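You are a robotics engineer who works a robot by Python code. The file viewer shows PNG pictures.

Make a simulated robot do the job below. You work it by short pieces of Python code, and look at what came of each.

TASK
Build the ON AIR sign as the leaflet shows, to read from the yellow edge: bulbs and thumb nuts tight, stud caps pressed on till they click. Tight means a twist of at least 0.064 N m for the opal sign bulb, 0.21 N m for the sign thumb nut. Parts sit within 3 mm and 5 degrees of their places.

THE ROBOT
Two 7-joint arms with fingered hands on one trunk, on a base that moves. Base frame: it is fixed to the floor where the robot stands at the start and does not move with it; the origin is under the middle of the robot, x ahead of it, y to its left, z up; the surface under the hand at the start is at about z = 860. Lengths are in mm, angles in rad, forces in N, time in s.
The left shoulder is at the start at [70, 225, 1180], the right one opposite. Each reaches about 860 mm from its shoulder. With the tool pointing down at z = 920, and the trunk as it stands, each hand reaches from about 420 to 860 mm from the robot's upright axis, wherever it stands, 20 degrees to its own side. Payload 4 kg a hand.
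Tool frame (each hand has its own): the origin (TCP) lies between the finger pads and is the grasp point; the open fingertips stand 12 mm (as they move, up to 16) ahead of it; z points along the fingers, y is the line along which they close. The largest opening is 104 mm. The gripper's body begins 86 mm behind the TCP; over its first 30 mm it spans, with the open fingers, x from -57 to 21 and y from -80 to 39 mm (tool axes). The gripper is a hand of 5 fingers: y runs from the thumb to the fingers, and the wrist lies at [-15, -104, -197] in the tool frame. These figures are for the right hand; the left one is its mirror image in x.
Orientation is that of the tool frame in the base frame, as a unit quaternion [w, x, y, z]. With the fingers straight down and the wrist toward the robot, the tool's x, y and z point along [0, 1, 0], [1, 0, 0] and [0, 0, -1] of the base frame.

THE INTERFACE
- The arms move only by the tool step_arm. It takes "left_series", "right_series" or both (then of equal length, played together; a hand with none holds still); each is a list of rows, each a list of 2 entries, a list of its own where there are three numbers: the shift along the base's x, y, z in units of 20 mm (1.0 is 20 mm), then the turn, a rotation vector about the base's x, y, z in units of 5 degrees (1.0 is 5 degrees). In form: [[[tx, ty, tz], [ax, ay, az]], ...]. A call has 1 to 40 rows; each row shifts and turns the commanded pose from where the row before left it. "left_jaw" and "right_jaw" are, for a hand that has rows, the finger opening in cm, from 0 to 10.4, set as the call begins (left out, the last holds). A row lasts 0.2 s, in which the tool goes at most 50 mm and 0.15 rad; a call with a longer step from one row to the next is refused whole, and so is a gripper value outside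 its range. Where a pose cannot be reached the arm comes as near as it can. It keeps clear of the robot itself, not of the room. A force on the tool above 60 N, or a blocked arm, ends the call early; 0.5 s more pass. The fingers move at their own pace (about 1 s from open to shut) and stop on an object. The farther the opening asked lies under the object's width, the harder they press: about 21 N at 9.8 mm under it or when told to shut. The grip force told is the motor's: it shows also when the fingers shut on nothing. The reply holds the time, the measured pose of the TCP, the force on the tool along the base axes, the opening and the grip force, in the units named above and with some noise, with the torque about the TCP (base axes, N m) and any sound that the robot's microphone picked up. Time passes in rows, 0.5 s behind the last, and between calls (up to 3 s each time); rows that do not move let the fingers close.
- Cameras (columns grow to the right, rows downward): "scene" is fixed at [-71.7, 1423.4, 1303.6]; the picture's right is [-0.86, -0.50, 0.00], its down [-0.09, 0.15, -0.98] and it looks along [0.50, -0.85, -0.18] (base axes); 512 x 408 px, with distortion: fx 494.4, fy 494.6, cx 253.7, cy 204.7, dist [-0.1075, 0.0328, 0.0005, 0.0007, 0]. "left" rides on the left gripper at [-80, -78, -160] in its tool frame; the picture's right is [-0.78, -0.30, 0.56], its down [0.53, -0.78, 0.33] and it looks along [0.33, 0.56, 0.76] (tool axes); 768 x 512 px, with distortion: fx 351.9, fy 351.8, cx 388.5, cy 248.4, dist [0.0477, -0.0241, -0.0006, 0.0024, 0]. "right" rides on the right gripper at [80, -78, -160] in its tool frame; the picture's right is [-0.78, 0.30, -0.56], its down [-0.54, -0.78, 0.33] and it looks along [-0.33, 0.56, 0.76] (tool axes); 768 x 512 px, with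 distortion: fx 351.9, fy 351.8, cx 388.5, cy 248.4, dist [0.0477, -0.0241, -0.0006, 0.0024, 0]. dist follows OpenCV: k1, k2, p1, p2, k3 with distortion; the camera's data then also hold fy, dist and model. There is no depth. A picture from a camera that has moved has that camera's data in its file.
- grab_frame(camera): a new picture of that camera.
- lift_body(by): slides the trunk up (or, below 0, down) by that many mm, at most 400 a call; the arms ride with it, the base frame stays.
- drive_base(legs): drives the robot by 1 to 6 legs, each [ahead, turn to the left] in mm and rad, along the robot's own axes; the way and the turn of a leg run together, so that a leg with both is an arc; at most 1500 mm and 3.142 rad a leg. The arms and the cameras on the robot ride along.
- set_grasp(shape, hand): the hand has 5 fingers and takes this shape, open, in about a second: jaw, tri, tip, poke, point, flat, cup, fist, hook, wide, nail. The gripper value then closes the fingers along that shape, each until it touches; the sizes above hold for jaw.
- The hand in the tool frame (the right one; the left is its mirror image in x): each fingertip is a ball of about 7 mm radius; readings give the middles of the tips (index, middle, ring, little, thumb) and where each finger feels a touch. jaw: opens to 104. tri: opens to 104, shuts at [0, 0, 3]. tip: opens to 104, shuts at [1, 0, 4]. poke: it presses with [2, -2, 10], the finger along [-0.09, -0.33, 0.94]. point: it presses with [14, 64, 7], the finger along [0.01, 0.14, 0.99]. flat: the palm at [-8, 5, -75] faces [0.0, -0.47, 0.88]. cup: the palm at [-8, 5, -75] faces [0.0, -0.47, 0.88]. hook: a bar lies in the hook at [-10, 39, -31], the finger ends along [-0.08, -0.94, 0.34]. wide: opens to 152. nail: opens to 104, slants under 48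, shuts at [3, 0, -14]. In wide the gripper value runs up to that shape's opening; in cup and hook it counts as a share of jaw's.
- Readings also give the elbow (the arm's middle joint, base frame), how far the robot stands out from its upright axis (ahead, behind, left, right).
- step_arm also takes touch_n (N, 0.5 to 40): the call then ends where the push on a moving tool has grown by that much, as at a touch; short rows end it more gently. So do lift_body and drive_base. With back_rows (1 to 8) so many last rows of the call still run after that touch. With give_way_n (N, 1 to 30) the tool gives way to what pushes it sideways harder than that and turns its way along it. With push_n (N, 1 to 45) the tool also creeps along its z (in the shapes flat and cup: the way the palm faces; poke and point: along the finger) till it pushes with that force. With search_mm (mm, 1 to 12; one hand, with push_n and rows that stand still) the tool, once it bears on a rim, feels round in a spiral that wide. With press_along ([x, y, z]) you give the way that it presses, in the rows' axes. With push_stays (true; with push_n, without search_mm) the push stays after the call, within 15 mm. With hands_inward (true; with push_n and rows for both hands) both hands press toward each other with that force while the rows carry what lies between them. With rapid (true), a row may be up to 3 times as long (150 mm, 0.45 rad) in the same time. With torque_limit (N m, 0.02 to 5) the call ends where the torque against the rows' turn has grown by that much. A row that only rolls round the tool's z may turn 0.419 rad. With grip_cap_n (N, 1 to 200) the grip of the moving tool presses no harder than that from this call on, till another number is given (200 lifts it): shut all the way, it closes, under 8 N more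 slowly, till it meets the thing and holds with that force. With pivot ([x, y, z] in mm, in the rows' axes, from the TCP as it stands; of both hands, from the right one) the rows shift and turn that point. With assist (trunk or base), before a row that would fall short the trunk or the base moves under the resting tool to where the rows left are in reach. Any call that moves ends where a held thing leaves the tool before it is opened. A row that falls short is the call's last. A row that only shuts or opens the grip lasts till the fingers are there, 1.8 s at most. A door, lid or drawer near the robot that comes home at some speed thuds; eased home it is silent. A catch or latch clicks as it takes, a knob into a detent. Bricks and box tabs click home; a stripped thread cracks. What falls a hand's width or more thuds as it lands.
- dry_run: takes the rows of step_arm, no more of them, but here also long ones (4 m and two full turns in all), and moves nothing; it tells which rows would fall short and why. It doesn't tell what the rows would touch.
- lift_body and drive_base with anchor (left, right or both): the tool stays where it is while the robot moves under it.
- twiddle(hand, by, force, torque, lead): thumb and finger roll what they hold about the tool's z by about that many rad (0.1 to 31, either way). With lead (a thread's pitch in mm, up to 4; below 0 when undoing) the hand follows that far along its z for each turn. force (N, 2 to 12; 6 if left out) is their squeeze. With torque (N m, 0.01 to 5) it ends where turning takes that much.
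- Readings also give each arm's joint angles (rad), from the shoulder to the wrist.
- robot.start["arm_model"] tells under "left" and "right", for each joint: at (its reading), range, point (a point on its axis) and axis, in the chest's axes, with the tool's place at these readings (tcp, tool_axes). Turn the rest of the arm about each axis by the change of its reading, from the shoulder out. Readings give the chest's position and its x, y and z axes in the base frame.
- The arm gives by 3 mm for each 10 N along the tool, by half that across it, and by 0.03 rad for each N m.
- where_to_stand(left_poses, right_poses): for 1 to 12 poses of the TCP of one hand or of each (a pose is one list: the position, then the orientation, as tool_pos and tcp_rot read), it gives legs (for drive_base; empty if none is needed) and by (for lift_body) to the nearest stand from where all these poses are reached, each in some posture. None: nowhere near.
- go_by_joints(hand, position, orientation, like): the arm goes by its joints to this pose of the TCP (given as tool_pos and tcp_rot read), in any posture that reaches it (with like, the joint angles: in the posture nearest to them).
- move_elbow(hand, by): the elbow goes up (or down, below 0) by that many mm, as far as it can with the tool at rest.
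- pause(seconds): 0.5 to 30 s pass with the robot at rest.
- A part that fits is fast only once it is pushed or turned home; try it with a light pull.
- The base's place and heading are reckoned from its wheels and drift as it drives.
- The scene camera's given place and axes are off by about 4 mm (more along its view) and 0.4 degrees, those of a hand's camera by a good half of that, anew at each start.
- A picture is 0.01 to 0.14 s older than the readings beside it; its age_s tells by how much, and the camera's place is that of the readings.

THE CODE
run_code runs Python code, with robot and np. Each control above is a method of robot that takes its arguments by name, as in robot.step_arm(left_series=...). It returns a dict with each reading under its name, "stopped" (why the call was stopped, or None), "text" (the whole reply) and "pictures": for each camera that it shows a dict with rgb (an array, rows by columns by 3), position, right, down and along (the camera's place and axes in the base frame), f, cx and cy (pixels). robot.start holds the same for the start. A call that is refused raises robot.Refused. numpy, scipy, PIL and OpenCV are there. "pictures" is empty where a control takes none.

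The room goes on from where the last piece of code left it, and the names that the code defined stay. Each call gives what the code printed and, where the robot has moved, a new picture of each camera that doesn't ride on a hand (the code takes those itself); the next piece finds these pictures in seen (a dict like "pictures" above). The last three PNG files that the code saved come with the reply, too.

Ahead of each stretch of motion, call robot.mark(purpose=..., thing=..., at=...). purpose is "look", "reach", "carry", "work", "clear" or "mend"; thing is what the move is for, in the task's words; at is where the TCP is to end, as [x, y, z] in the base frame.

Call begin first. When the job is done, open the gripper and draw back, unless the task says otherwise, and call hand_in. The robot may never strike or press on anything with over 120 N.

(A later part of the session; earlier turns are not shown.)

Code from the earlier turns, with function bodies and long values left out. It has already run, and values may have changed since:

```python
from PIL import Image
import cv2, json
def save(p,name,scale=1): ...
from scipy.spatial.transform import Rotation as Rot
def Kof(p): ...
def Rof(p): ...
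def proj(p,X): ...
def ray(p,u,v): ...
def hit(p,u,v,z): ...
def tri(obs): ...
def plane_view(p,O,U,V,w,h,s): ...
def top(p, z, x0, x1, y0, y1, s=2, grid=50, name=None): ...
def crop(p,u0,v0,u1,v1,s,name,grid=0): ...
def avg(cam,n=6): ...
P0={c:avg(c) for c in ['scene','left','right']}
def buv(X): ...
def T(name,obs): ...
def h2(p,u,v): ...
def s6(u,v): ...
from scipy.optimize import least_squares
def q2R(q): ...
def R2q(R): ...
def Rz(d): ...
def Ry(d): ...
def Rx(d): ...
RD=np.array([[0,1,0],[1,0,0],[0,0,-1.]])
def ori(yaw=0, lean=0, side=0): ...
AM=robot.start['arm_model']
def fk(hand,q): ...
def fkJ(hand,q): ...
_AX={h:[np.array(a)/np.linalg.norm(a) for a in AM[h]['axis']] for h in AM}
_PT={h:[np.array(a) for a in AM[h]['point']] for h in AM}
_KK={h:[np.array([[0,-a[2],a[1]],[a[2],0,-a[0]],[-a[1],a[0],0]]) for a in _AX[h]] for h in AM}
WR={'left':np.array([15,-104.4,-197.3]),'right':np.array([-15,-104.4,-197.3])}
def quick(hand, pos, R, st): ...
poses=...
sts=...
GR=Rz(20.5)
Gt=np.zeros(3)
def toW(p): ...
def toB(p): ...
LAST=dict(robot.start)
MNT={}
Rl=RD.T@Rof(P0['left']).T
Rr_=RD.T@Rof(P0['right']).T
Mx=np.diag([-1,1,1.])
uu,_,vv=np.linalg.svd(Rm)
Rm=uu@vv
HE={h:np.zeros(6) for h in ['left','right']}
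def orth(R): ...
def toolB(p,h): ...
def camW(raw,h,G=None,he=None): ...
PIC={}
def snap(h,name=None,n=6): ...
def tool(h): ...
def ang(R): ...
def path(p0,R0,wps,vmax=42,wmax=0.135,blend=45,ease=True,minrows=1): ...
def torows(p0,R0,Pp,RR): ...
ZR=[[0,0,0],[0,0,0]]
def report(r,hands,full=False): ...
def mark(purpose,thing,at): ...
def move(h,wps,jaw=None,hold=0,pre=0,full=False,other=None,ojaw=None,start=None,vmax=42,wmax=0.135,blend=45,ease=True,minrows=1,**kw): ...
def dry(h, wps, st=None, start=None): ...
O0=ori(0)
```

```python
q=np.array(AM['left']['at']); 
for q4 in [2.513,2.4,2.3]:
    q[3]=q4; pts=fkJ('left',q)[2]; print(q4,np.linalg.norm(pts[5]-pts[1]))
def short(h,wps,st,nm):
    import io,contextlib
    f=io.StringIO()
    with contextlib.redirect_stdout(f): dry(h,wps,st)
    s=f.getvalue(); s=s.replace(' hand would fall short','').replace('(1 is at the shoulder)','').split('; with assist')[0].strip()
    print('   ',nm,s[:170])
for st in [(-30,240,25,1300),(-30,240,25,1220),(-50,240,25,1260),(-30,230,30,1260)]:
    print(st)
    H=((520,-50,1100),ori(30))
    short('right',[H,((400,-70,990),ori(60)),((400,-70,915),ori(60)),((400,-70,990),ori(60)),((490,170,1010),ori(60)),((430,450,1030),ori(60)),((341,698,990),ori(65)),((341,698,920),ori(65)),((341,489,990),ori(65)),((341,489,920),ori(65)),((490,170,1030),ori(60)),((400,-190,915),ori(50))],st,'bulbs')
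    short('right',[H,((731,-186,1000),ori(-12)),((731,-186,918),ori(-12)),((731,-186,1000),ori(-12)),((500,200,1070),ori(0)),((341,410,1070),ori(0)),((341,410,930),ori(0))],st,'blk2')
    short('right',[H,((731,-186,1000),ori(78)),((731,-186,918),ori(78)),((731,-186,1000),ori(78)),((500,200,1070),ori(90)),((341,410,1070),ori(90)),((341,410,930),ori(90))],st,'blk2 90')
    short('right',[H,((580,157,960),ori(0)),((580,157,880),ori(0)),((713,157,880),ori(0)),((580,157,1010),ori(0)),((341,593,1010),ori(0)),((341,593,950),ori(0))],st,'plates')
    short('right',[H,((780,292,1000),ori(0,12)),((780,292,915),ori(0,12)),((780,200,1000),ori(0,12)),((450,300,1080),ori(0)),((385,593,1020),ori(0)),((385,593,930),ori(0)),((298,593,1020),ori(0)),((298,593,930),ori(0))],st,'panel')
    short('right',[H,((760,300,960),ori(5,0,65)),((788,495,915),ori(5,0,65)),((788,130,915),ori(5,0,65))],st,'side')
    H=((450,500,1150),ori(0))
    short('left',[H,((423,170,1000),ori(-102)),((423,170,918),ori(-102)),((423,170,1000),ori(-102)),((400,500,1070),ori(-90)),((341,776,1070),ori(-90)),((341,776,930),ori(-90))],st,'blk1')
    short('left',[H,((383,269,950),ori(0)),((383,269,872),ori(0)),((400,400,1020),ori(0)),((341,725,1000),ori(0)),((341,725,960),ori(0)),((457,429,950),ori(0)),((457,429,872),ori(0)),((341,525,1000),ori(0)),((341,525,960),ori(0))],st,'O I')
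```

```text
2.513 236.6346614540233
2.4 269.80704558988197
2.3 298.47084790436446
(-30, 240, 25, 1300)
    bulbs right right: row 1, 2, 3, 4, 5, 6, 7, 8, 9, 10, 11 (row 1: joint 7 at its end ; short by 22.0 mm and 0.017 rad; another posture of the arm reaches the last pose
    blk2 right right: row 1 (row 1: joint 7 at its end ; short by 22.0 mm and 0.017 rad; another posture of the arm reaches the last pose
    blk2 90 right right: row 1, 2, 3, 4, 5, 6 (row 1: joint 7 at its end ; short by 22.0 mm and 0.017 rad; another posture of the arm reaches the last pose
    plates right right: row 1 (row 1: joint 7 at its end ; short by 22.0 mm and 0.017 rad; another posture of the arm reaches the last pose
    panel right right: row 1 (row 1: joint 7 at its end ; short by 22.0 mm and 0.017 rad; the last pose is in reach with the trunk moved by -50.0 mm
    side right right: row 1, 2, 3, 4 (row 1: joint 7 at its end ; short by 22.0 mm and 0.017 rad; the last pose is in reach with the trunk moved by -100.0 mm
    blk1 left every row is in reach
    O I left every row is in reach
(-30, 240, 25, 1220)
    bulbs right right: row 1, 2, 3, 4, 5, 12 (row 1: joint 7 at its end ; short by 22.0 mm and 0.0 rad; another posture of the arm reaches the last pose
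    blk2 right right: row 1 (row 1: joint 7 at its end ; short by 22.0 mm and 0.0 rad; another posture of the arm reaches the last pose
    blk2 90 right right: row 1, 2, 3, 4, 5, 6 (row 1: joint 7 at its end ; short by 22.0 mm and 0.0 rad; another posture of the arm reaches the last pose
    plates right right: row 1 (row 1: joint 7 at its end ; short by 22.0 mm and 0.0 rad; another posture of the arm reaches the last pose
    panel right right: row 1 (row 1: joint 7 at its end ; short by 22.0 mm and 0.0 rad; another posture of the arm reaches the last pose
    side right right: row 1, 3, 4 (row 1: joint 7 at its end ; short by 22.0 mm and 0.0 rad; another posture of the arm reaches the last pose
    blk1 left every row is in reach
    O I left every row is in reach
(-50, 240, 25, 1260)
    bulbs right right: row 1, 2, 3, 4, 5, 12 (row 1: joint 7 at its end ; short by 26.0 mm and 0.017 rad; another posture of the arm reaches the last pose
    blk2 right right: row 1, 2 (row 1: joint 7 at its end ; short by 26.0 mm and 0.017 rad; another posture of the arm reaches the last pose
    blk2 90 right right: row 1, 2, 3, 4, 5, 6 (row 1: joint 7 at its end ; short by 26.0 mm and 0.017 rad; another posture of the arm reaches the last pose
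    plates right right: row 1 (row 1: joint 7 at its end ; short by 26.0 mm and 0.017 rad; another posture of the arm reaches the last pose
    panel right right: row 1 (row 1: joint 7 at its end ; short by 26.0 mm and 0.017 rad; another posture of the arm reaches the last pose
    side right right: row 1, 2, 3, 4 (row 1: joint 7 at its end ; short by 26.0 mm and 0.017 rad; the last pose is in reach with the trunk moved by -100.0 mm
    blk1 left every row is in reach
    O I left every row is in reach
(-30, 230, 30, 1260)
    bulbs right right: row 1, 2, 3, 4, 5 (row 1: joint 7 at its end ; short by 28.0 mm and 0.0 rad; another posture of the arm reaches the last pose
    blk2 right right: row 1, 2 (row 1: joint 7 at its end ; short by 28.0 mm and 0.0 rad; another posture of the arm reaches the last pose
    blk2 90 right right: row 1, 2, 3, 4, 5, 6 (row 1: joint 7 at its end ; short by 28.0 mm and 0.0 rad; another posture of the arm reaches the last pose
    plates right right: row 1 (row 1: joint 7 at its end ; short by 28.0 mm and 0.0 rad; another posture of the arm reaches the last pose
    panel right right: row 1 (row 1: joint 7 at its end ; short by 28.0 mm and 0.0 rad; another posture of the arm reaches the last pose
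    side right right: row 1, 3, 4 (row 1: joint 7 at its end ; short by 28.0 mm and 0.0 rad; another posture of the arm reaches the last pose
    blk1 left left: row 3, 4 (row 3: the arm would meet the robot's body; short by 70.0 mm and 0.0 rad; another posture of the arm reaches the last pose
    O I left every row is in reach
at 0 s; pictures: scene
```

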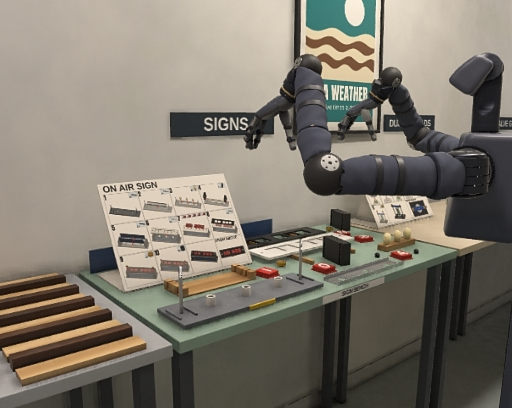

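```python
def ik(hand,pos,R,st,q0,elb=(0,1,-.25),w=0.15):
    M=Rz(-st[2]); p=M@(np.array(pos,float)-[st[0],st[1],st[3]]); Rt=M@R
    lo,hi=np.array(AM[hand]['range']).T
    sg=1 if hand=='left' else -1
    e=np.array([elb[0],elb[1]*sg,elb[2]],float)
    def f(q):
        t,Rr,pts,_=fkJ(hand,q)
        a=pts[5]-pts[1];a/=np.linalg.norm(a); d=pts[3]-pts[1]; d-=a*(d@a); d/=np.linalg.norm(d)+1e-9
        ee=e-a*(e@a); ee/=np.linalg.norm(ee)
        return np.r_[(t-p),200*Rot.from_matrix(Rr@Rt.T).as_rotvec(),w*10*(d-ee)]
    s=least_squares(f,np.clip(q0,lo+1e-3,hi-1e-3),bounds=(lo,hi),max_nfev=80)
    t,Rr,pts,_=fkJ(hand,s.x)
    return s.x,np.linalg.norm(s.fun[:6]),pts
st=(-30,240,25,1270)
PL=[('bulb1',(400,-70,915),ori(60)),('bulb1 up',(400,-70,990),ori(60)),('bulb3',(400,-190,915),ori(30)),('mid',(490,170,1010),ori(60)),('sockL',(341,698,920),ori(65)),('sockL',(341,698,920),ori(30)),('sockR',(341,489,920),ori(30)),('blk2',(731,-186,918),ori(-12)),('blk2 90',(731,-186,918),ori(78)),('studR',(341,410,930),ori(0)),('studR',(341,410,930),ori(90)),('plate',(341,593,950),ori(0)),('side',(788,495,915),ori(5,0,65)),('panel',(780,292,915),ori(0,12))]
for n,p,R in PL:
    o=[]
    for q0 in [AM['right']['at'],[1.2,.7,-.8,1.7,1.0,-1.5,0.6]]:
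        q,e,pts=ik('right',p,R,st,np.array(q0)); o.append(str(np.round(q,2))+' e%.0f'%e)
    print(n.ljust(8),*o,np.round(pts[3]))
```

```text
bulb1    [ 0.33  2.   -1.39  2.06 -2.86 -0.3  -2.3 ] e0 [ 1.33  2.07 -2.    2.06 -1.05  0.51  1.99] e0 [ -69. -524.   25.]
bulb1 up [ 0.26  2.24 -1.27  2.15 -2.86 -0.41 -2.18] e0 [ 1.82  2.28 -1.95  2.15  1.8  -1.03 -0.85] e0 [-124. -487.  -56.]
bulb3    [ 0.7   2.1  -1.81  1.9  -2.64 -0.29 -2.26] e0 [ 0.7   2.1  -1.81  1.9   0.5   0.29  0.89] e0 [ -31. -520.  111.]
mid      [ 0.47  1.37 -0.59  2.19 -1.87  0.94 -3.  ] e0 [ 0.32  1.3  -0.41  2.19  1.25 -1.01  0.11] e0 [ 117. -541.  -84.]
sockL    [ 1.06 -0.3  -1.35  0.99 -2.54  1.05 -2.51] e0 [ 1.06 -0.3  -1.35  0.99  0.6  -1.04  0.63] e0 [ 341. -108. -147.]
sockL    [ 1.16 -0.4  -1.57  0.94 -2.61  1.28 -1.75] e10 [ 1.16 -0.4  -1.57  0.94  0.53 -1.28  1.39] e10 [ 341.  -78. -118.]
sockR    [ 0.9   0.17 -1.42  1.88 -2.86  1.69 -1.74] e0 [ 0.85  0.16 -1.38  1.88  0.25 -1.7   1.35] e0 [ 320. -259. -213.]
blk2     [ 0.53  1.27 -0.64  1.04 -2.02  0.76 -2.7 ] e0 [ 0.53  1.27 -0.64  1.04  1.12 -0.76  0.44] e0 [ 139. -536.  -87.]
blk2 90  [-1.15  2.04 -0.    0.85 -2.86 -0.92 -2.12] e78 [ 1.11  0.98 -0.8   0.13  1.78 -1.4  -1.93] e47 [ 251. -492.  -73.]
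studR    [ 1.07  0.22 -1.61  2.02 -2.63  2.01 -1.06] e0 [ 1.07  0.22 -1.61  2.02  0.51 -2.01  2.08] e0 [ 356. -279. -156.]
studR    [ 0.9   0.62 -1.31  2.07 -2.26  1.06 -2.9 ] e0 [ 0.9   0.62 -1.31  2.07  0.88 -1.06  0.24] e0 [ 292. -401. -169.]
plate    [ 1.01 -0.3  -1.36  1.28 -2.85  1.9  -1.41] e0 [ 1.01 -0.3  -1.36  1.28  0.29 -1.9   1.73] e0 [ 334. -110. -162.]
side     [ 1.19  0.05 -2.57  0.13 -1.94 -0.4  -0.7 ] e33 [ 1.1   0.06 -0.84  0.13  2.39 -0.37 -0.44] e33 [ 370. -231. -139.]
panel    [ 1.12  0.51 -1.3   1.   -2.73  0.96 -1.9 ] e0 [ 1.12  0.51 -1.3   1.    0.41 -0.96  1.24] e0 [ 340. -369. -124.]
at 0 s; pictures: none, as the robot has not moved
```

```python
mark('reach','reflector',(296,189,965))
r=robot.lift_body(by=160,anchor='both'); report(r,['left','right'],True)
wp=[((350,260,1030),O0),((296,189,965),O0)]
dry('left',wp+[((294,189,874),O0)])
```

```text
clock: 3.0
left_tool_pos: [552.3, 255.8, 1227.1]
left_tcp_rot: [-0.001, 0.707, 0.707, -0.001]
left_contact_force: [-0.6, 0.6, 0.3]
left_ft_torque: [0.01, 0.01, 0.0]
left_finger_gap: 103.8
left_gripper_force: 0.0
left_shape: jaw
left_fingertips: [[-5.7, 58.4, 2.7], [11.0, 59.3, 4.4], [28.7, 60.6, 0.9], [43.2, 57.1, -19.1], [-0.2, -59.0, 2.2]]
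left_joint angles: [1.096, 0.855, -0.665, 1.962, 0.949, -1.724, 0.735]
left_elbow: [277.2, 464.4, 1249.9]
right_tool_pos: [471.5, -197.7, 1235.6]
right_tcp_rot: [0.0, 0.707, 0.707, -0.001]
right_contact_force: [0.7, 1.0, -0.8]
right_ft_torque: [0.03, -0.02, -0.02]
right_finger_gap: 103.5
right_gripper_force: 0.1
right_shape: jaw
right_fingertips: [[6.1, 57.4, 2.8], [-10.5, 58.9, 3.9], [-27.8, 59.1, -0.1], [-43.3, 57.1, -18.6], [-0.2, -58.9, 1.9]]
right_joint angles: [1.37, 0.946, -0.99, 2.257, -2.021, 1.738, -2.012]
right_elbow: [275.7, -481.0, 1308.9]
trunk travel left (down, up): [-835.0, 105.0]
robot x, y, heading: [0.4, -2.3, 0.003]
stands out: [628.0, 270.0, 547.0, 557.0]
chest position: [0.8, 0.8, 1340.6]
chest axes: [[1.0, 0.0, -0.0002], [0.0, 1.0, 0.0], [0.0002, 0.0, 1.0]]
left W [ 426.9  433.9 1227.3] [20.51 -0.03 -0.  ] F [-0.8  0.4  0.3] T [0.006 0.013 0.   ] gap 103.8 grip 0.0 t 3.0
right W [ 510.2  -19.3 1236.1] [ 2.045e+01 -2.000e-02  1.000e-02] F [ 0.3  1.2 -0.8] T [ 0.035 -0.008 -0.02 ] gap 103.5 grip 0.1 t 3.0
left every row is in reach
at 3 s; pictures: scene
```

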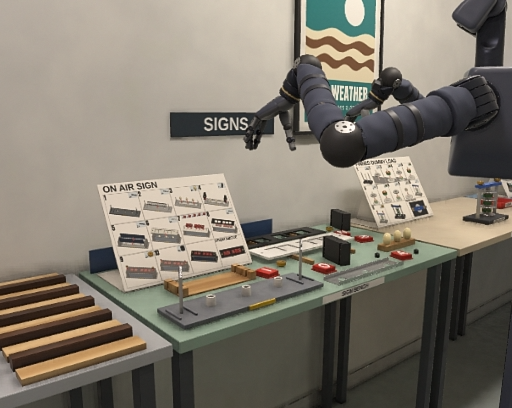

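```python
mark('reach','reflector',(315,215,1010))
r=move('left',[((315,215,1010),O0)],jaw=100)
p=snap('left','l1'); save(p,'a.png',2); top(p,860,200,600,-100,450,2.8,name='b.png');
```

```text
left joints allow a turn about the tool's z of : [4.363, -0.524]
left W [ 314.6  213.1 1010.9] [ 0.22 -0.04  0.05] F [ 0.2 -0.   0.1] T [-0.002 -0.022 -0.02 ] gap 98.3 grip 0.1 t 5.5
at 5 s; pictures: scene, a.png, b.png
```

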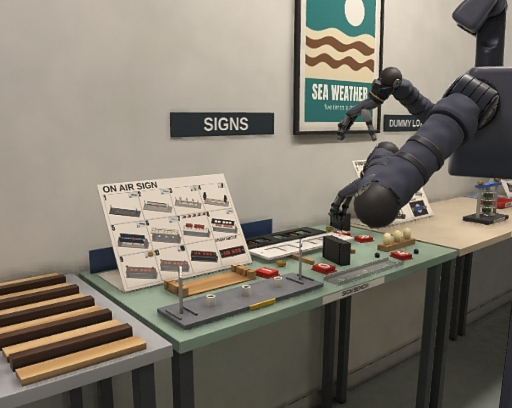

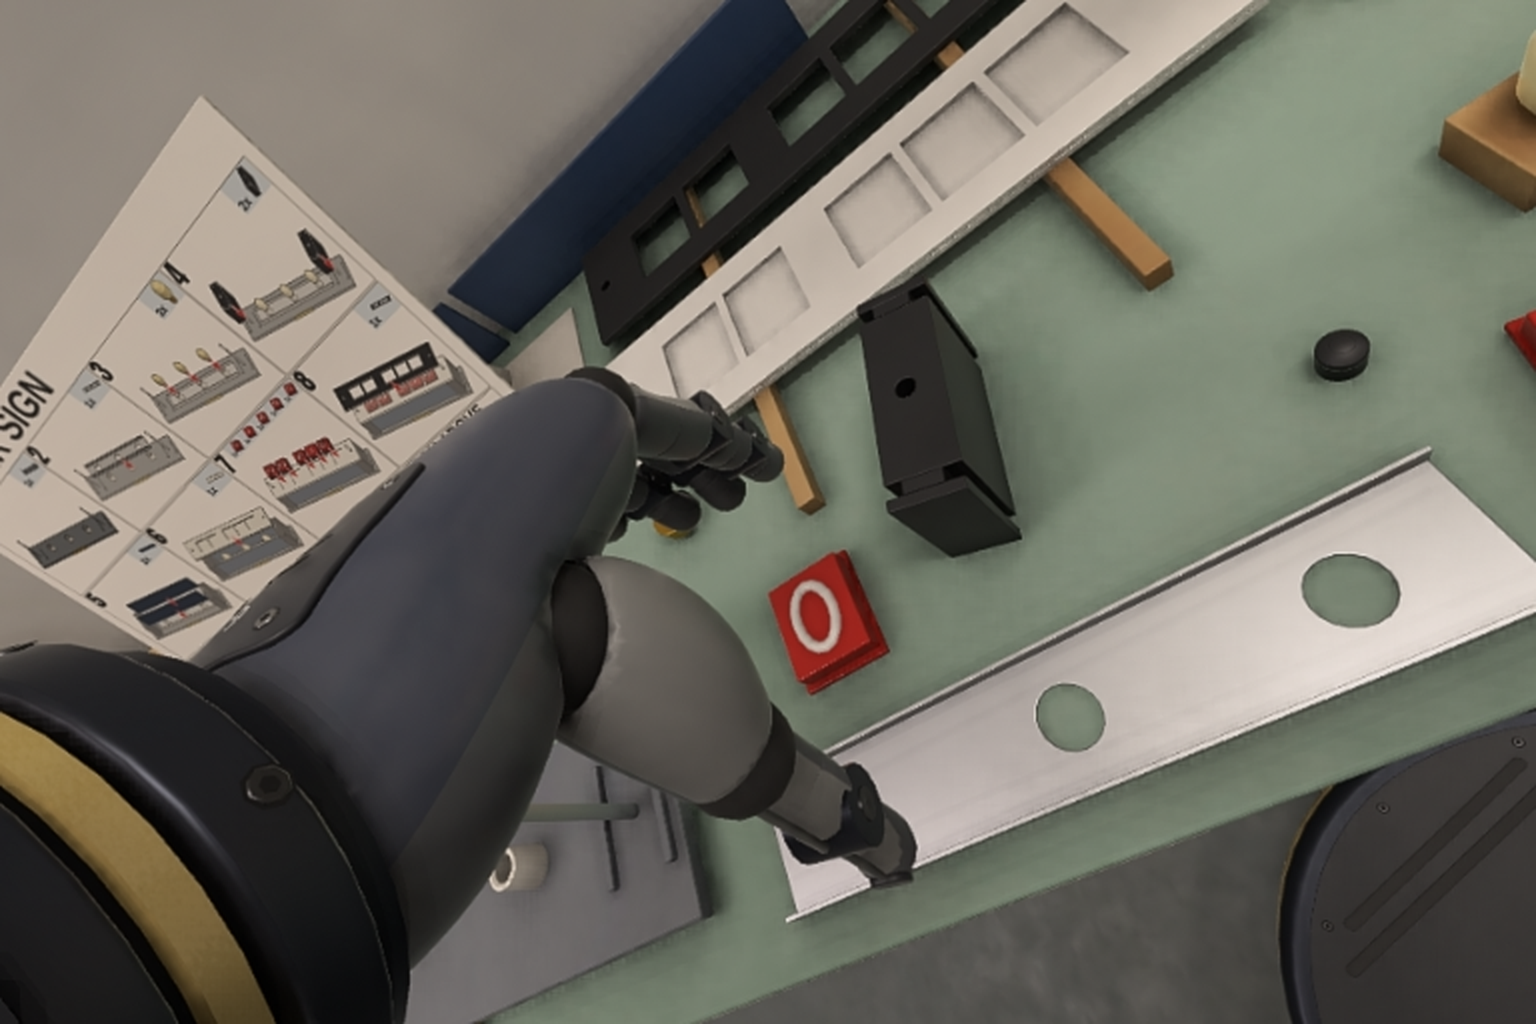

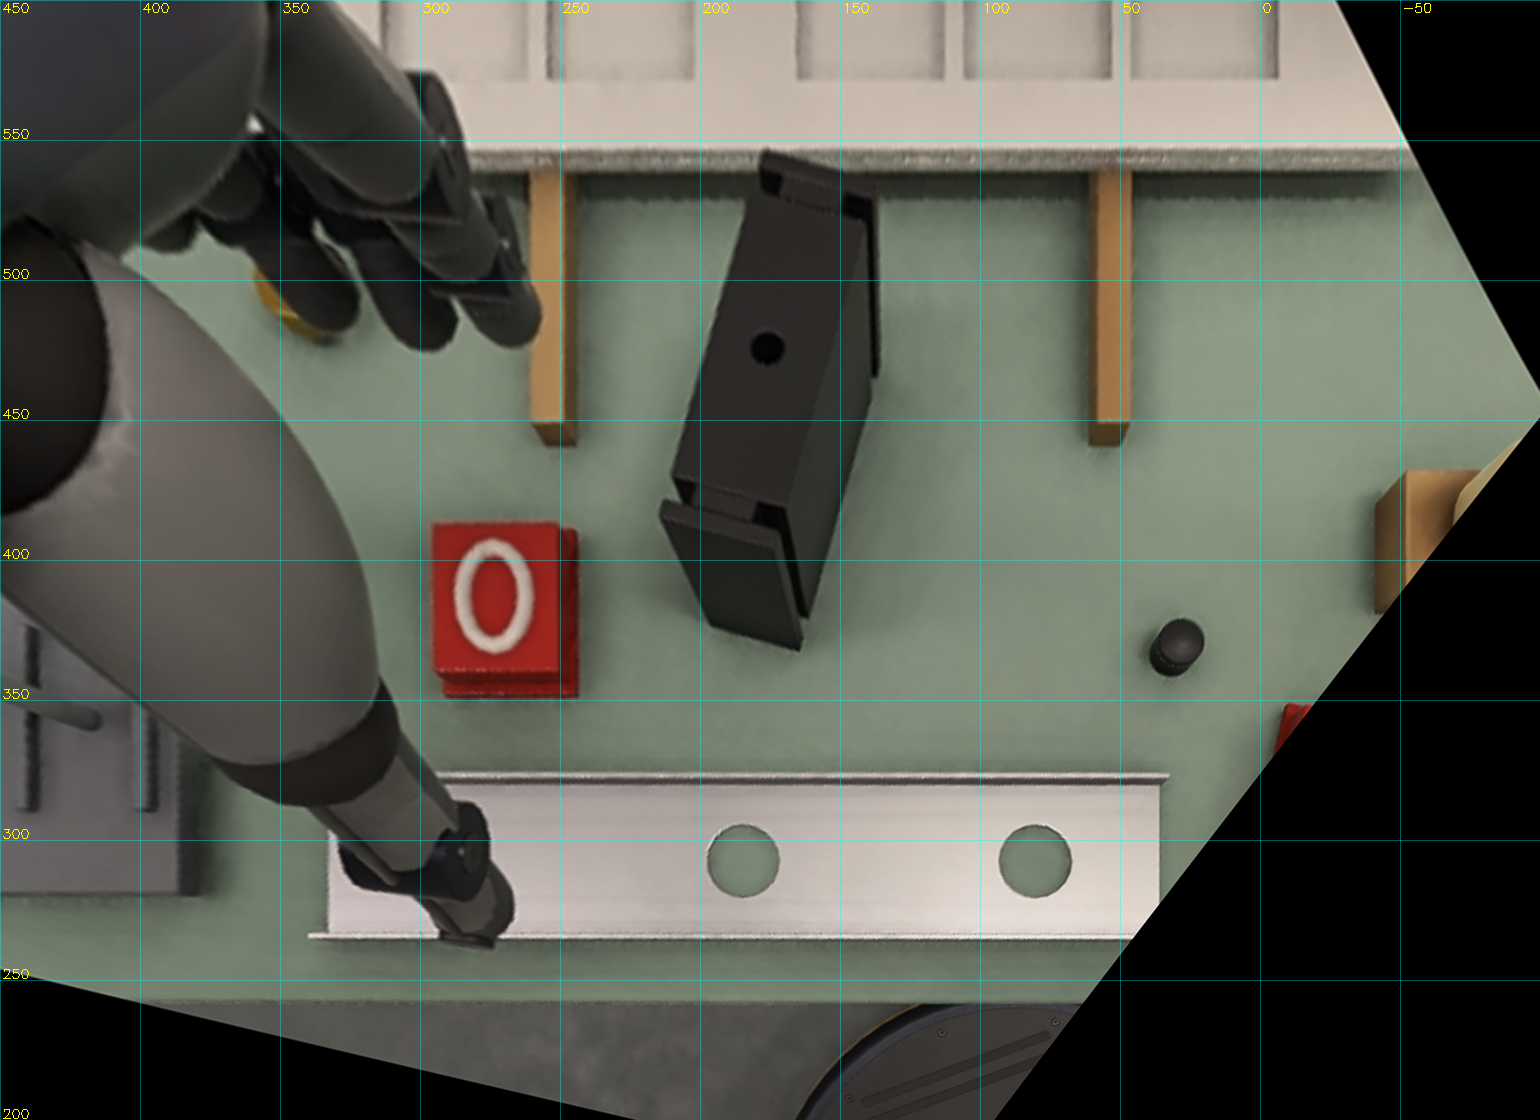

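```python
mark('reach','reflector',(292.5,184,876))
r=move('left',[((293,185,935),O0),((292.5,184,895),O0)],jaw=76,hold=1,blend=25)
print(r['left_fingertips'],r['left_tool_pos'],toW(r['left_tool_pos']))
p=snap('left','l2'); save(p,'a.png',2); top(p,862,220,480,-20,380,4,name='b.png');
```

```text
left joints allow a turn about the tool's z of : [4.887, -1.571]
left W [292.3 186.  894.8] [-0.3  -0.14  0.13] F [ 0.2 -0.5 -0.3] T [ 0.014 -0.037  0.   ] gap 77.8 grip 0.1 t 7.2
[[-6.4, 45.5, 3.9], [11.1, 45.0, 3.9], [27.9, 45.5, -0.2], [41.7, 42.9, -13.3], [0.1, -45.8, 3.0]] [339.0, 72.3, 894.6] [292.21187849 186.44170153 894.6       ]
at 7 s; pictures: scene, a.png, b.png
```

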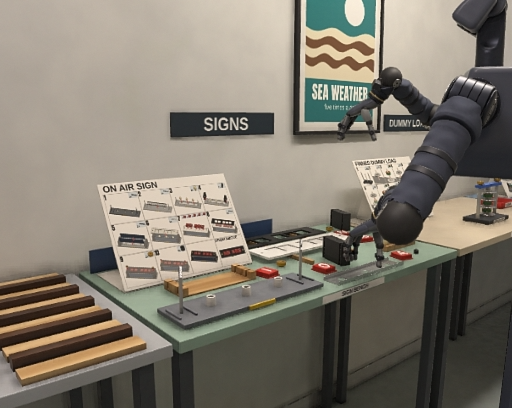

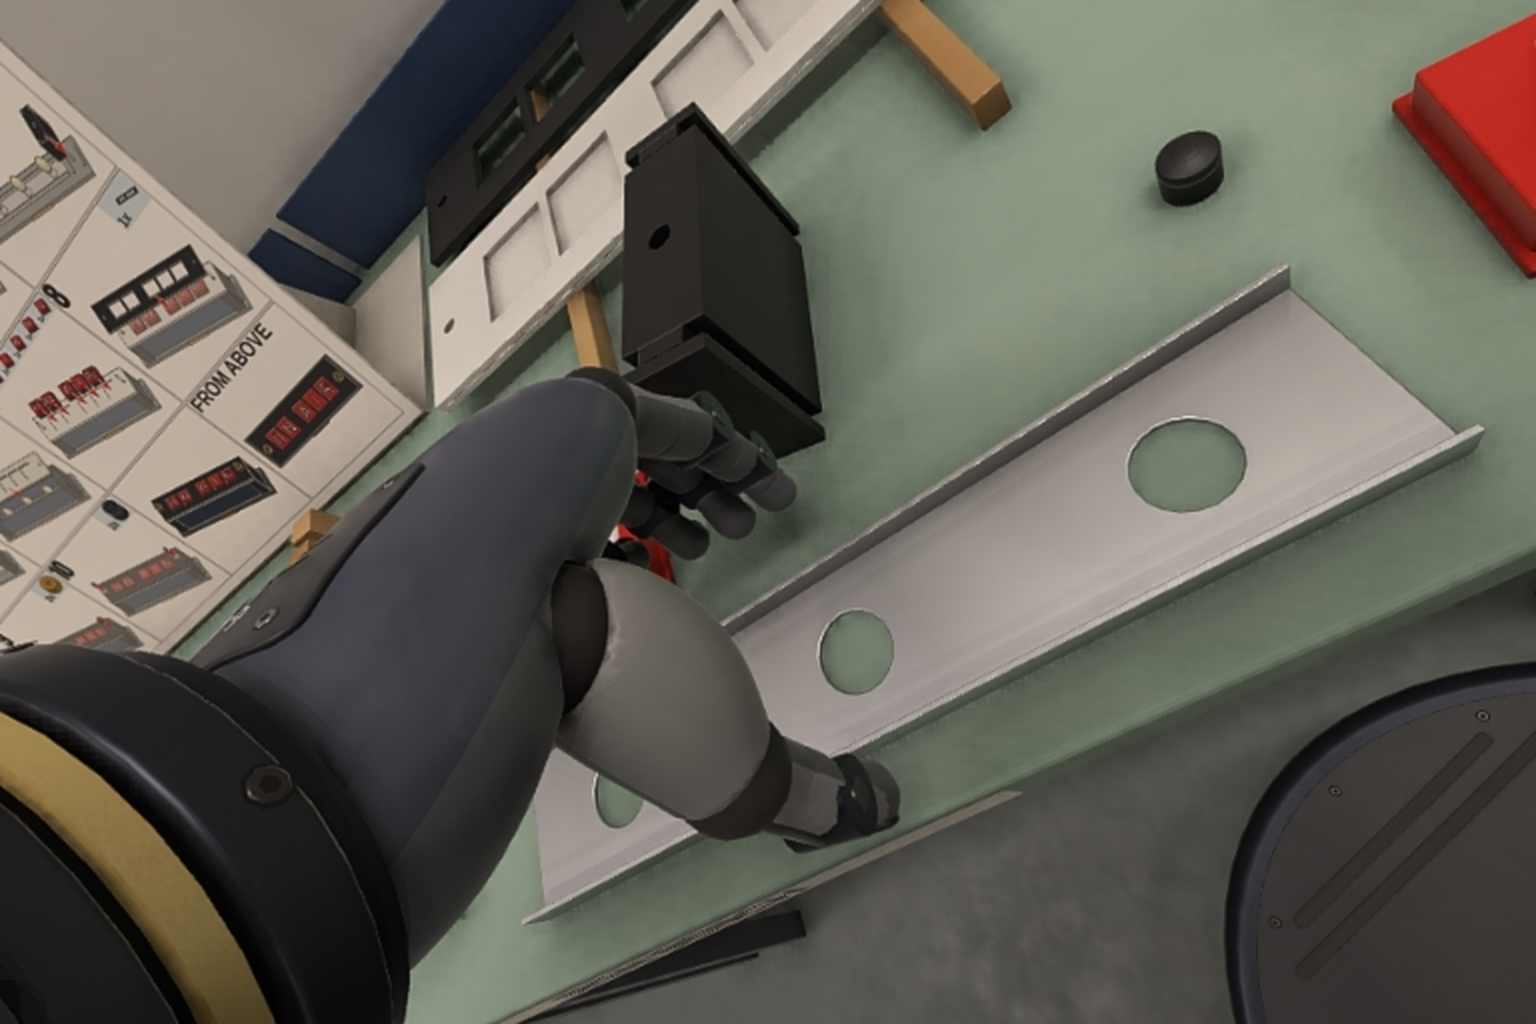

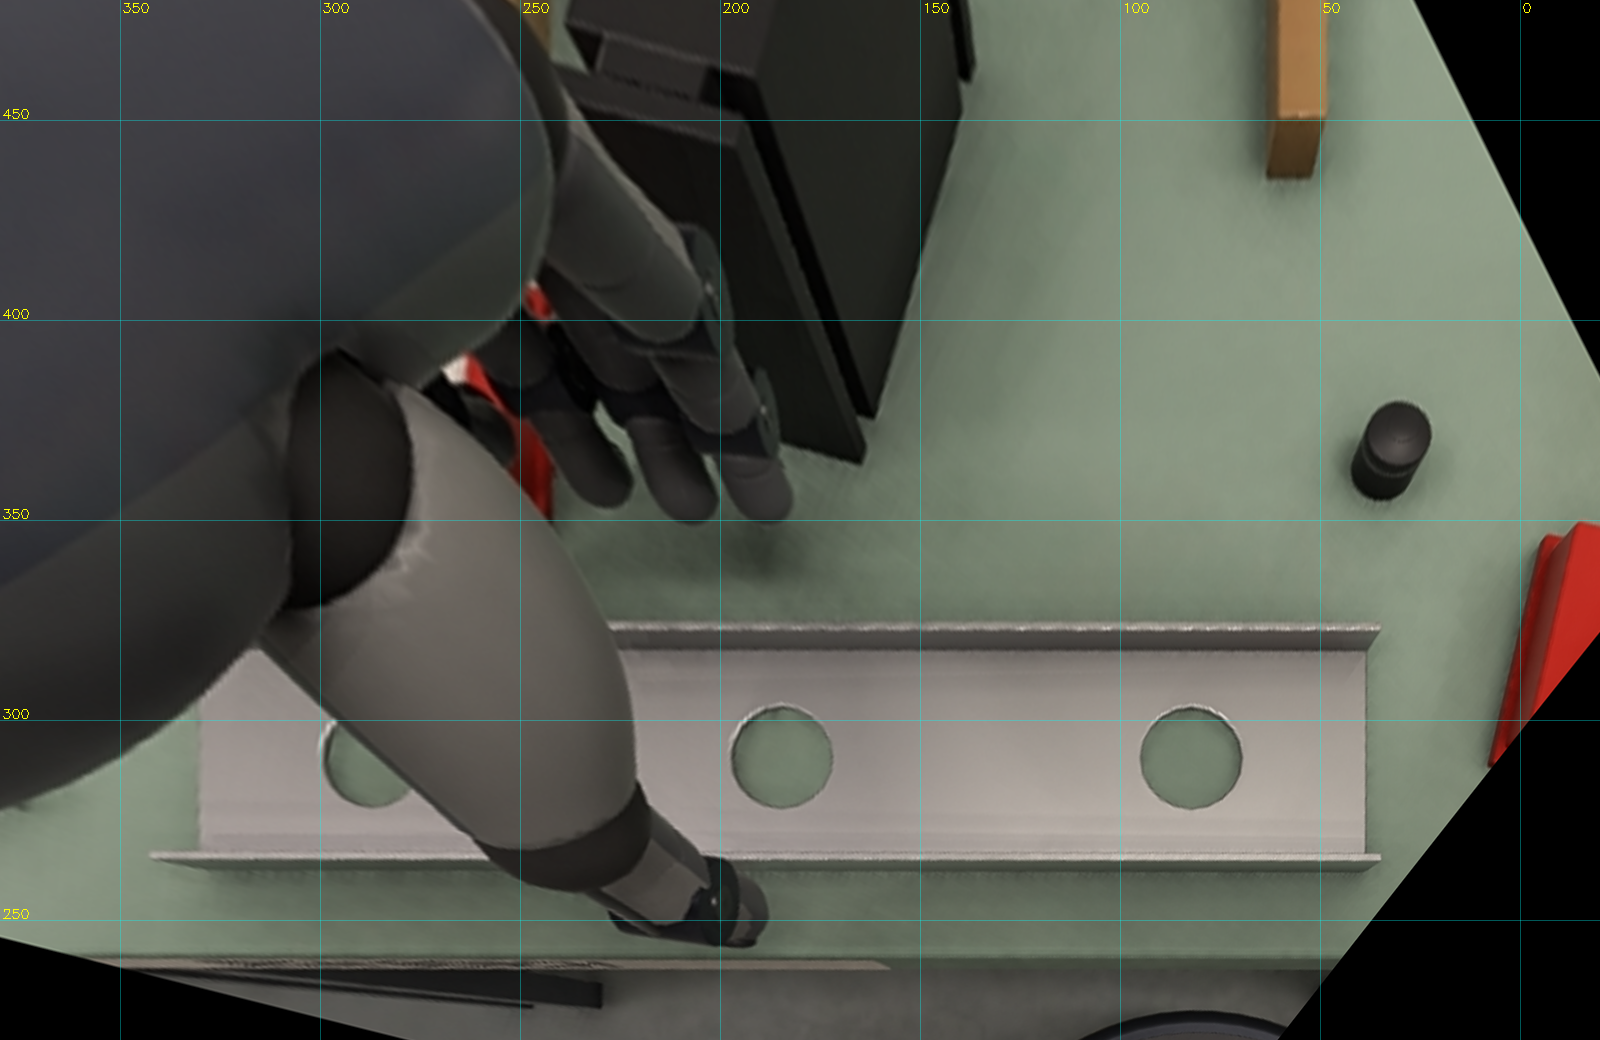

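```python
print(tool('left')[0],ang(tool('left')[1]))
p=snap('left','l2')
from scipy.ndimage import map_coordinates, gaussian_filter
def circ(c,r,n=48,a0=0,a1=360):
    a=np.radians(np.linspace(a0,a1,n,endpoint=(a1-a0<360))); P_=np.stack([c[0]+r*np.cos(a),c[1]+r*np.sin(a),np.full(n,float(c[2]))],1)
    return P_,np.stack([-np.sin(a),np.cos(a),0*a],1)
def seg(a,b,n=None,m=0.08):
    a=np.array(a,float);b=np.array(b,float);L_=np.linalg.norm(b-a); n=n or int(max(4,min(40,L_/2.5)))
    t=np.linspace(m,1-m,n)[:,None]; return a+t*(b-a),np.tile((b-a)/L_,(n,1))
def cat(cs): return np.vstack([c[0] for c in cs]),np.vstack([c[1] for c in cs])
def rect(x0,x1,y0,y1,z,sides='nflr'):
    d={'n':seg((x0,y0,z),(x0,y1,z)),'f':seg((x1,y0,z),(x1,y1,z)),'l':seg((x0,y1,z),(x1,y1,z)),'r':seg((x0,y0,z),(x1,y0,z))}
    return cat([d[s] for s in sides])
def place(m,x):
    # x = (x,y,z,yaw[,pitch about y,roll about x])
    R=Rz(x[3])
    if len(x)>4: R=R@Ry(x[4])@Rx(x[5])
    return m[0]@R.T+np.array(x[:3]),m[1]@R.T
def smooth(p,sg=0.6):
    k='sm%g'%sg
    if k not in p: p[k]=gaussian_filter(np.sqrt(p['rgb'].astype(float))*16,(sg,sg,0))
    return p[k]
def normals(p,m):
    uv=proj(p,m[0]); t=proj(p,m[0]+0.2*m[1])-uv; t/=np.linalg.norm(t,axis=1)[:,None]+1e-12
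    return uv,np.stack([-t[:,1],t[:,0]],1)
def findedges(p,m,rng=3,thr=3,mask=None,pol=0):
    uv,n=normals(p,m); im=smooth(p); s=np.arange(-rng-.5,rng+.51,.25)
    ok=np.isfinite(uv).all(1); uv=np.nan_to_num(uv,nan=-50);n=np.nan_to_num(n)
    ok&=(uv[:,0]>3)&(uv[:,0]<im.shape[1]-4)&(uv[:,1]>3)&(uv[:,1]<im.shape[0]-4)
    if mask is not None: ok&=~mask[np.clip(uv[:,1].astype(int),0,im.shape[0]-1),np.clip(uv[:,0].astype(int),0,im.shape[1]-1)]
    t=np.stack([n[:,1],-n[:,0]],1); pr=0
    for o in (-.8,0,.8):
        Q=uv[:,None]+s[None,:,None]*n[:,None]+o*t[:,None]
        pr=pr+np.stack([map_coordinates(im[...,c],[Q[...,1],Q[...,0]],order=1,mode='nearest') for c in range(3)],-1)/3
    d=pr[:,4:]-pr[:,:-4]; g=np.linalg.norm(d,axis=2)/np.sqrt(3); ss=s[2:-2]
    if pol: g=g*(np.sign(d.sum(2))==pol)
    k=(g*np.exp(-(ss/(1.6*rng))**2)).argmax(1); gm=g[np.arange(len(k)),k]
    ok&=(gm>thr)&(k>0)&(k<len(ss)-1)
    w=np.clip(g-0.6*gm[:,None],0,None)*(np.abs(ss[None]-ss[k][:,None])<=1.5)
    off=(w*ss).sum(1)/(w.sum(1)+1e-9)
    return uv+off[:,None]*n,ok
def fit(model,x0,pics,free=None,rngs=(5,3,2,1.5),thr=3,masks=None,verbose=True,prior=None):
    # model(x,i) -> points and tangents in W seen in picture i
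    x=np.array(x0,float); free=list(range(len(x))) if free is None else list(free)
    for rng in rngs:
        E=[findedges(p,model(x,i),rng,thr,None if masks is None else masks[i]) for i,p in enumerate(pics)]
        def res(z):
            xx=x.copy();xx[free]=z;o=[]
            for i,p in enumerate(pics):
                uv,n=normals(p,model(xx,i));e,ok=E[i];o.append(np.nan_to_num(((uv-e)*n).sum(1)[ok]))
            if prior is not None:o.append(prior(xx))
            return np.concatenate(o)
        s=least_squares(res,x[free],loss='cauchy',f_scale=max(.35,rng/5)); x[free]=s.x
    if verbose:
        J=s.jac; sd=np.sqrt(np.diag(np.linalg.pinv(J.T@J)))*0.5
        print('fit',np.round(x,2),'n',[int(e[1].sum()) for e in E],'med',np.round(np.median(np.abs(s.fun)),2),'sd',np.round(sd,2))
    return x
def overlay(p,ms,box=None,s=4,name=None,cols=((0,255,0),(255,0,255),(0,255,255),(255,255,0)),gamma=1):
    if box is None:
        uv=np.vstack([proj(p,m[0]) for m in ms]); uv=uv[np.isfinite(uv).all(1)]
        H,W_=p['rgb'].shape[:2]
        box=[int(max(0,uv[:,0].min()-15)),int(max(0,uv[:,1].min()-15)),int(min(W_,uv[:,0].max()+15)),int(min(H,uv[:,1].max()+15))]
        s=int(max(2,min(12,1500/(box[2]-box[0]),1100/(box[3]-box[1]))))
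    im=crop(p,*box,s,None,20 if s<8 else 10).copy()
    if gamma!=1: im=(255*(im/255.)**gamma).astype(np.uint8)
    for m,c in zip(ms,list(cols)*5):
        for u,v in proj(p,m[0]):
            if np.isfinite(u): cv2.circle(im,(int(round((u-box[0]+.5)*s-.5)),int(round((v-box[1]+.5)*s-.5))),1,c,-1)
    if name: Image.fromarray(im).save(name)
    return im
# hand mask from a polygon (left camera; the right is its mirror image)
def polymask(pts,grow=5):
    m=np.zeros((512,768),np.uint8); cv2.fillPoly(m,[np.array(pts,np.int32)],1); return cv2.dilate(m,np.ones((2*grow+1,)*2,np.uint8))>0
BODY=[(0,320),(100,330),(215,225),(270,188),(300,183),(320,200),(318,240),(300,280),(345,295),(385,350),(385,400),(350,405),(280,372),(235,460),(205,480),(203,511),(0,511)]
ML=polymask(BODY)
def refl(x,i=0):
    sp,r=x[6],x[7]
    return place(cat([circ((0,k*sp,0),r,40,-130,50) for k in (-1,0,1)]),x[:6])
mk=ML|polymask([(380,365),(450,380),(450,425),(380,425)])
for nm in ['l1','l2']:
    x=fit(refl,[291.5,184.7,861.5,0,0,0,103,12.8],[PIC[nm]],free=[0,1,3,6,7],masks=[mk])
overlay(PIC['l2'],[refl(x)],name='a.png')
pl=PIC['l2']; Image.fromarray(plane_view(pl,[715+2,810,1125],[0,-1,0],np.array([-150,0,-262])/302,420,302,4)).save('b.png')
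```

```text
[292.26216458 186.03514775 894.78470992] [-0.3  -0.14  0.13]
fit [ 2.9236e+02  1.8451e+02  8.6150e+02 -3.0000e-02  0.0000e+00  0.0000e+00
  1.0385e+02  1.3000e+01] n [80] med 0.06 sd [0.13 0.12 0.07 0.12 0.08]
fit [ 2.9076e+02  1.8483e+02  8.6150e+02 -8.0000e-02  0.0000e+00  0.0000e+00
  1.0255e+02  1.2860e+01] n [81] med 0.08 sd [0.11 0.11 0.06 0.1  0.07]
at 7 s; pictures: a.png, b.png
```

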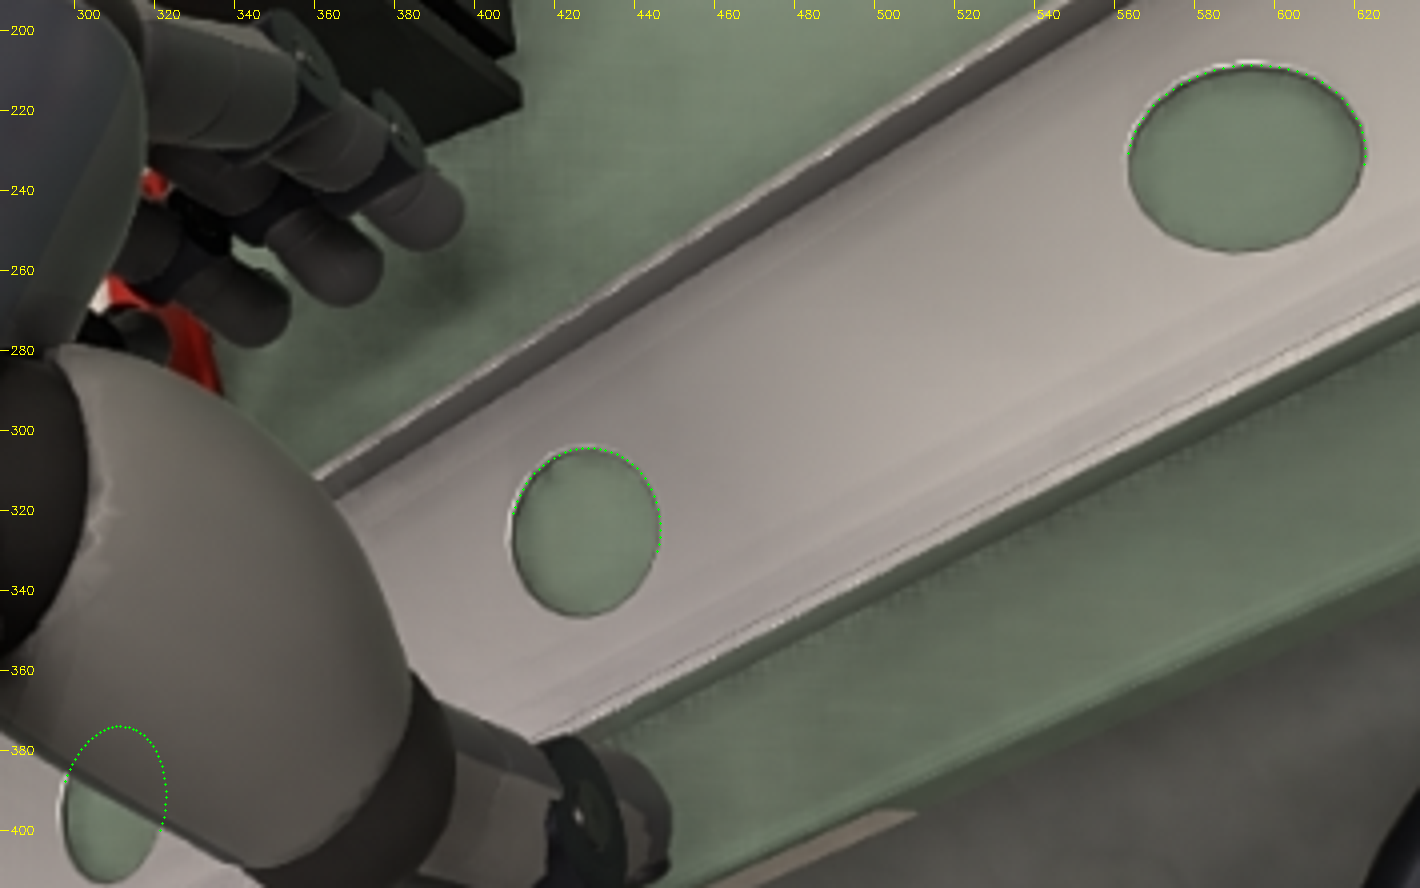

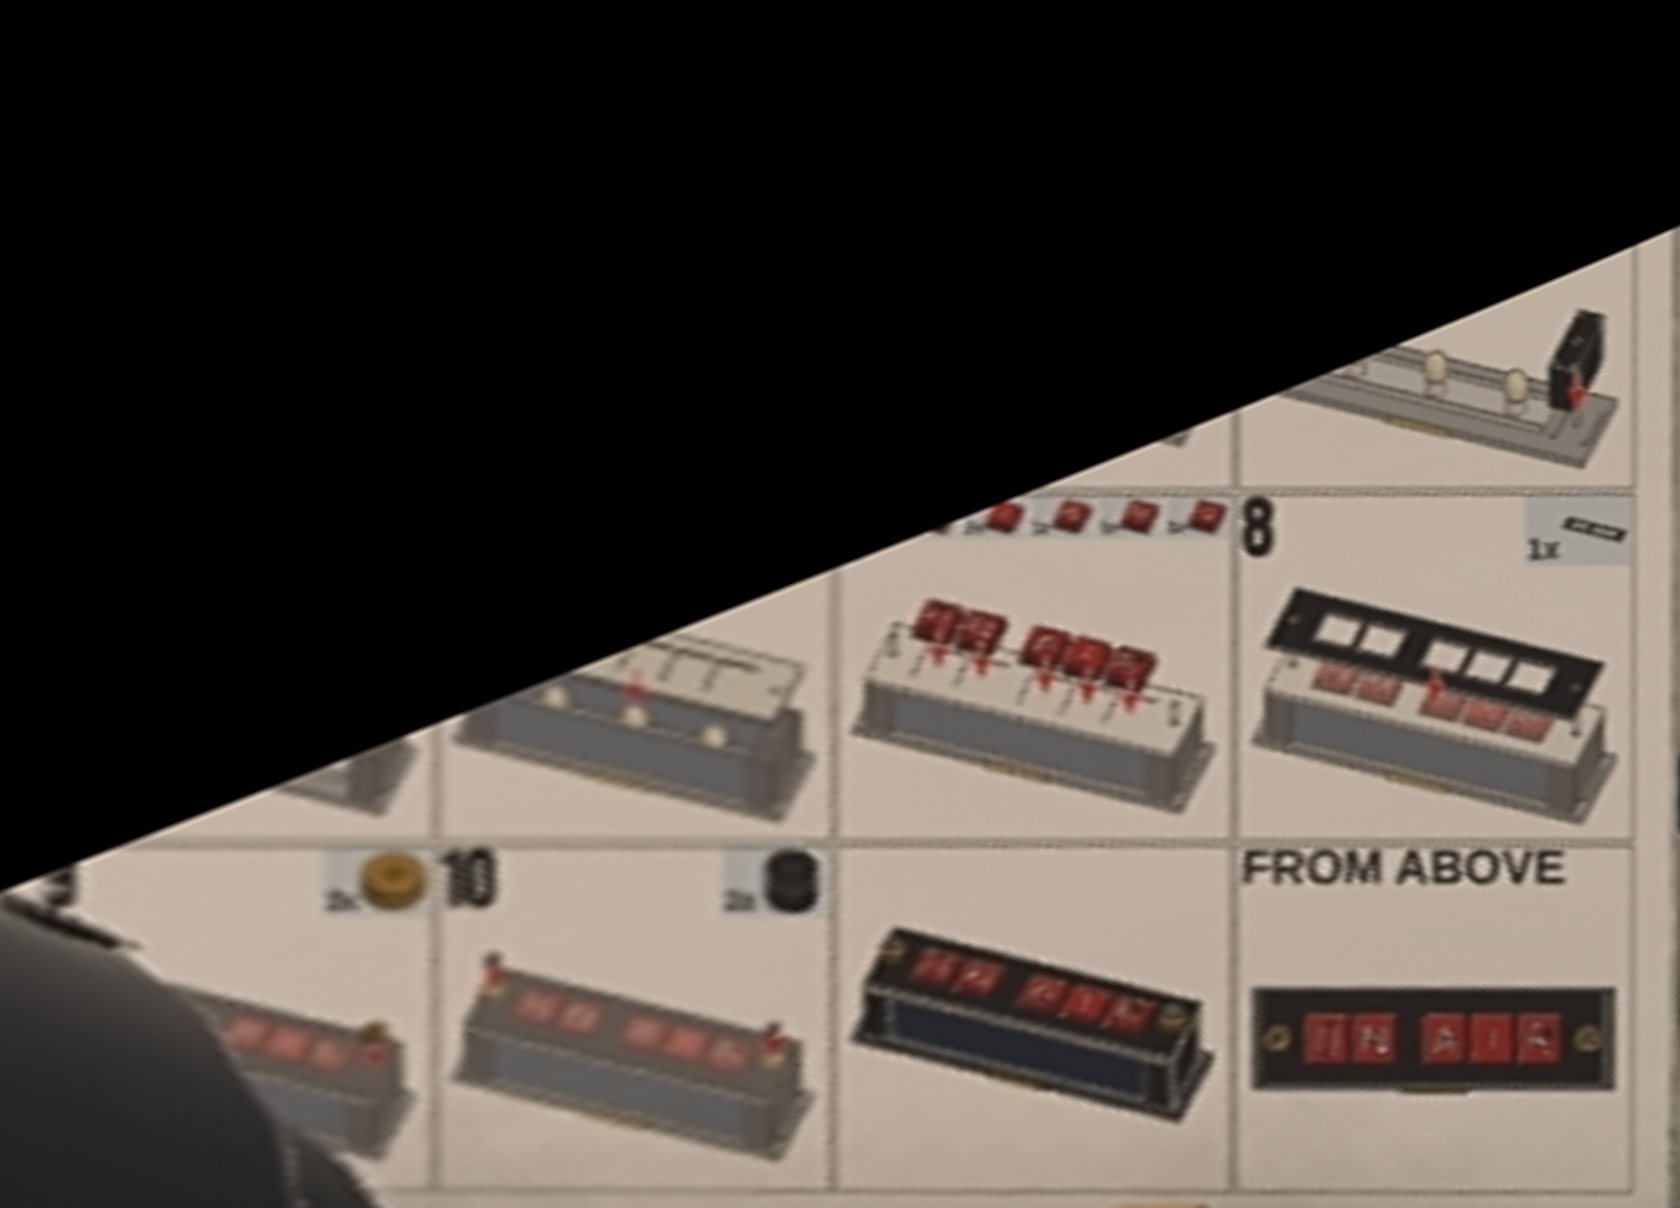

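```python
np.set_printoptions(suppress=True,linewidth=160)
mark('reach','reflector',(291.3,184.5,871))
r=move('left',[((291.3,184.5,880),O0),((291.3,184.5,863),O0)],vmax=3.5,blend=0,ease=False,touch_n=2.5,full=True)
```

```text
clock: 9.6
left_tool_pos: [338.9, 69.0, 871.9]
left_tcp_rot: [0.002, 0.821, 0.571, -0.001]
left_contact_force: [-0.1, -0.5, 1.4]
left_ft_torque: [0.03, -0.06, -0.02]
left_finger_gap: 76.9
left_gripper_force: 0.1
left_shape: jaw
left_fingertips: [[-6.4, 45.5, 3.9], [11.1, 45.0, 3.9], [27.9, 45.5, -0.2], [41.7, 42.9, -13.3], [0.1, -45.8, 3.0]]
left_touch: [-, [9.1, 45.4, 12.5], -, -, -]
left_joint angles: [0.312, 0.681, -1.279, 2.15, -0.07, -1.213, 1.063]
left_elbow: [154.4, 417.0, 1086.4]
right_tool_pos: [470.9, -197.3, 1235.8]
right_tcp_rot: [0.0, 0.707, 0.707, 0.0]
right_contact_force: [-0.2, -0.8, 0.5]
right_ft_torque: [-0.01, 0.02, 0.03]
right_finger_gap: 103.5
right_gripper_force: 0.1
right_shape: jaw
right_fingertips: [[6.1, 57.4, 2.8], [-10.5, 58.9, 3.9], [-27.8, 59.1, -0.1], [-43.3, 57.1, -18.6], [-0.2, -58.9, 1.9]]
right_joint angles: [1.372, 0.946, -0.988, 2.255, -2.019, 1.74, -2.012]
right_elbow: [276.0, -483.6, 1310.0]
left joints allow a turn about the tool's z of: [4.887, -1.571]
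trunk travel left (down, up): [-835.0, 105.0]
robot x, y, heading: [0.4, -2.3, 0.003]
stands out: [547.0, 270.0, 489.0, 557.0]
chest position: [0.6, 0.7, 1340.7]
chest axes: [[1.0, 0.0, -0.0001], [0.0, 1.0, 0.0001], [0.0001, -0.0001, 1.0]]
stopped in row 9 (left hand): the force on the tool changed by as much as was asked; the commanded pose now lies on the row's line, as far along as the tool got
left W [293.1 183.4 873.1] [ 0.17  0.18 -0.07] F [ 0.1 -0.5  1.4] T [ 0.049 -0.046 -0.02 ] gap 76.9 grip 0.1 t 9.6
at 10 s; pictures: scene
```

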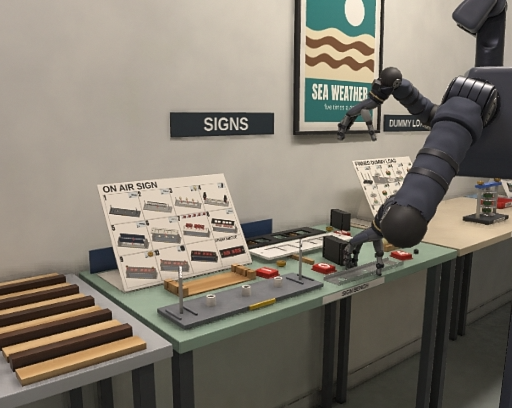

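```python
p=snap('left','l3')
x=fit(refl,[291.5,184.7,861.5,0,0,0,103,12.8],[p],free=[0,1,3,6,7],masks=[mk])
def rel(h,d,R=None):
    p,R0=tool(h); return (p+np.array(d,float), R0 if R is None else R)
mark('reach','reflector',(292,184,874))
r=move('left',[rel('left',(-1,0.5,1.0))],jaw=40,hold=3,grip_cap_n=14)
print(r['left_fingertips'])
p=snap('left','l4'); save(p,'a.png',2)
x=fit(refl,[291.5,184.7,861.5,0,0,0,103,12.8],[p],free=[0,1,3,6,7],masks=[mk])
```

```text
fit [291.79 185.12 861.5   -0.08   0.     0.   103.25  12.88] n [89] med 0.13 sd [0.11 0.11 0.06 0.09 0.07]
   left_touch : [[-6.6, 29.2, 4.0], [10.8, 28.0, 4.1], [27.2, 28.2, 1.2], None, [-0.9, -29.7, 2.7]]
   left joints allow a turn about the tool's z of : [4.887, -1.571]
left W [291.2 185.  873. ] [ 0.12  0.02 -0.17] F [-0.2 -1.1 -0.5] T [ 0.029 -0.021  0.   ] gap 51.6 grip 14.4 t 10.8
[[-5.9, 33.5, 3.8], [11.4, 32.9, 3.8], [28.5, 32.3, 0.9], [43.3, 29.4, -11.8], [-0.8, -34.7, 2.9]]
fit [291.02 184.51 861.5    1.33   0.     0.   102.71  12.8 ] n [88] med 0.08 sd [0.09 0.1  0.05 0.08 0.07]
at 11 s; pictures: scene, a.png
```

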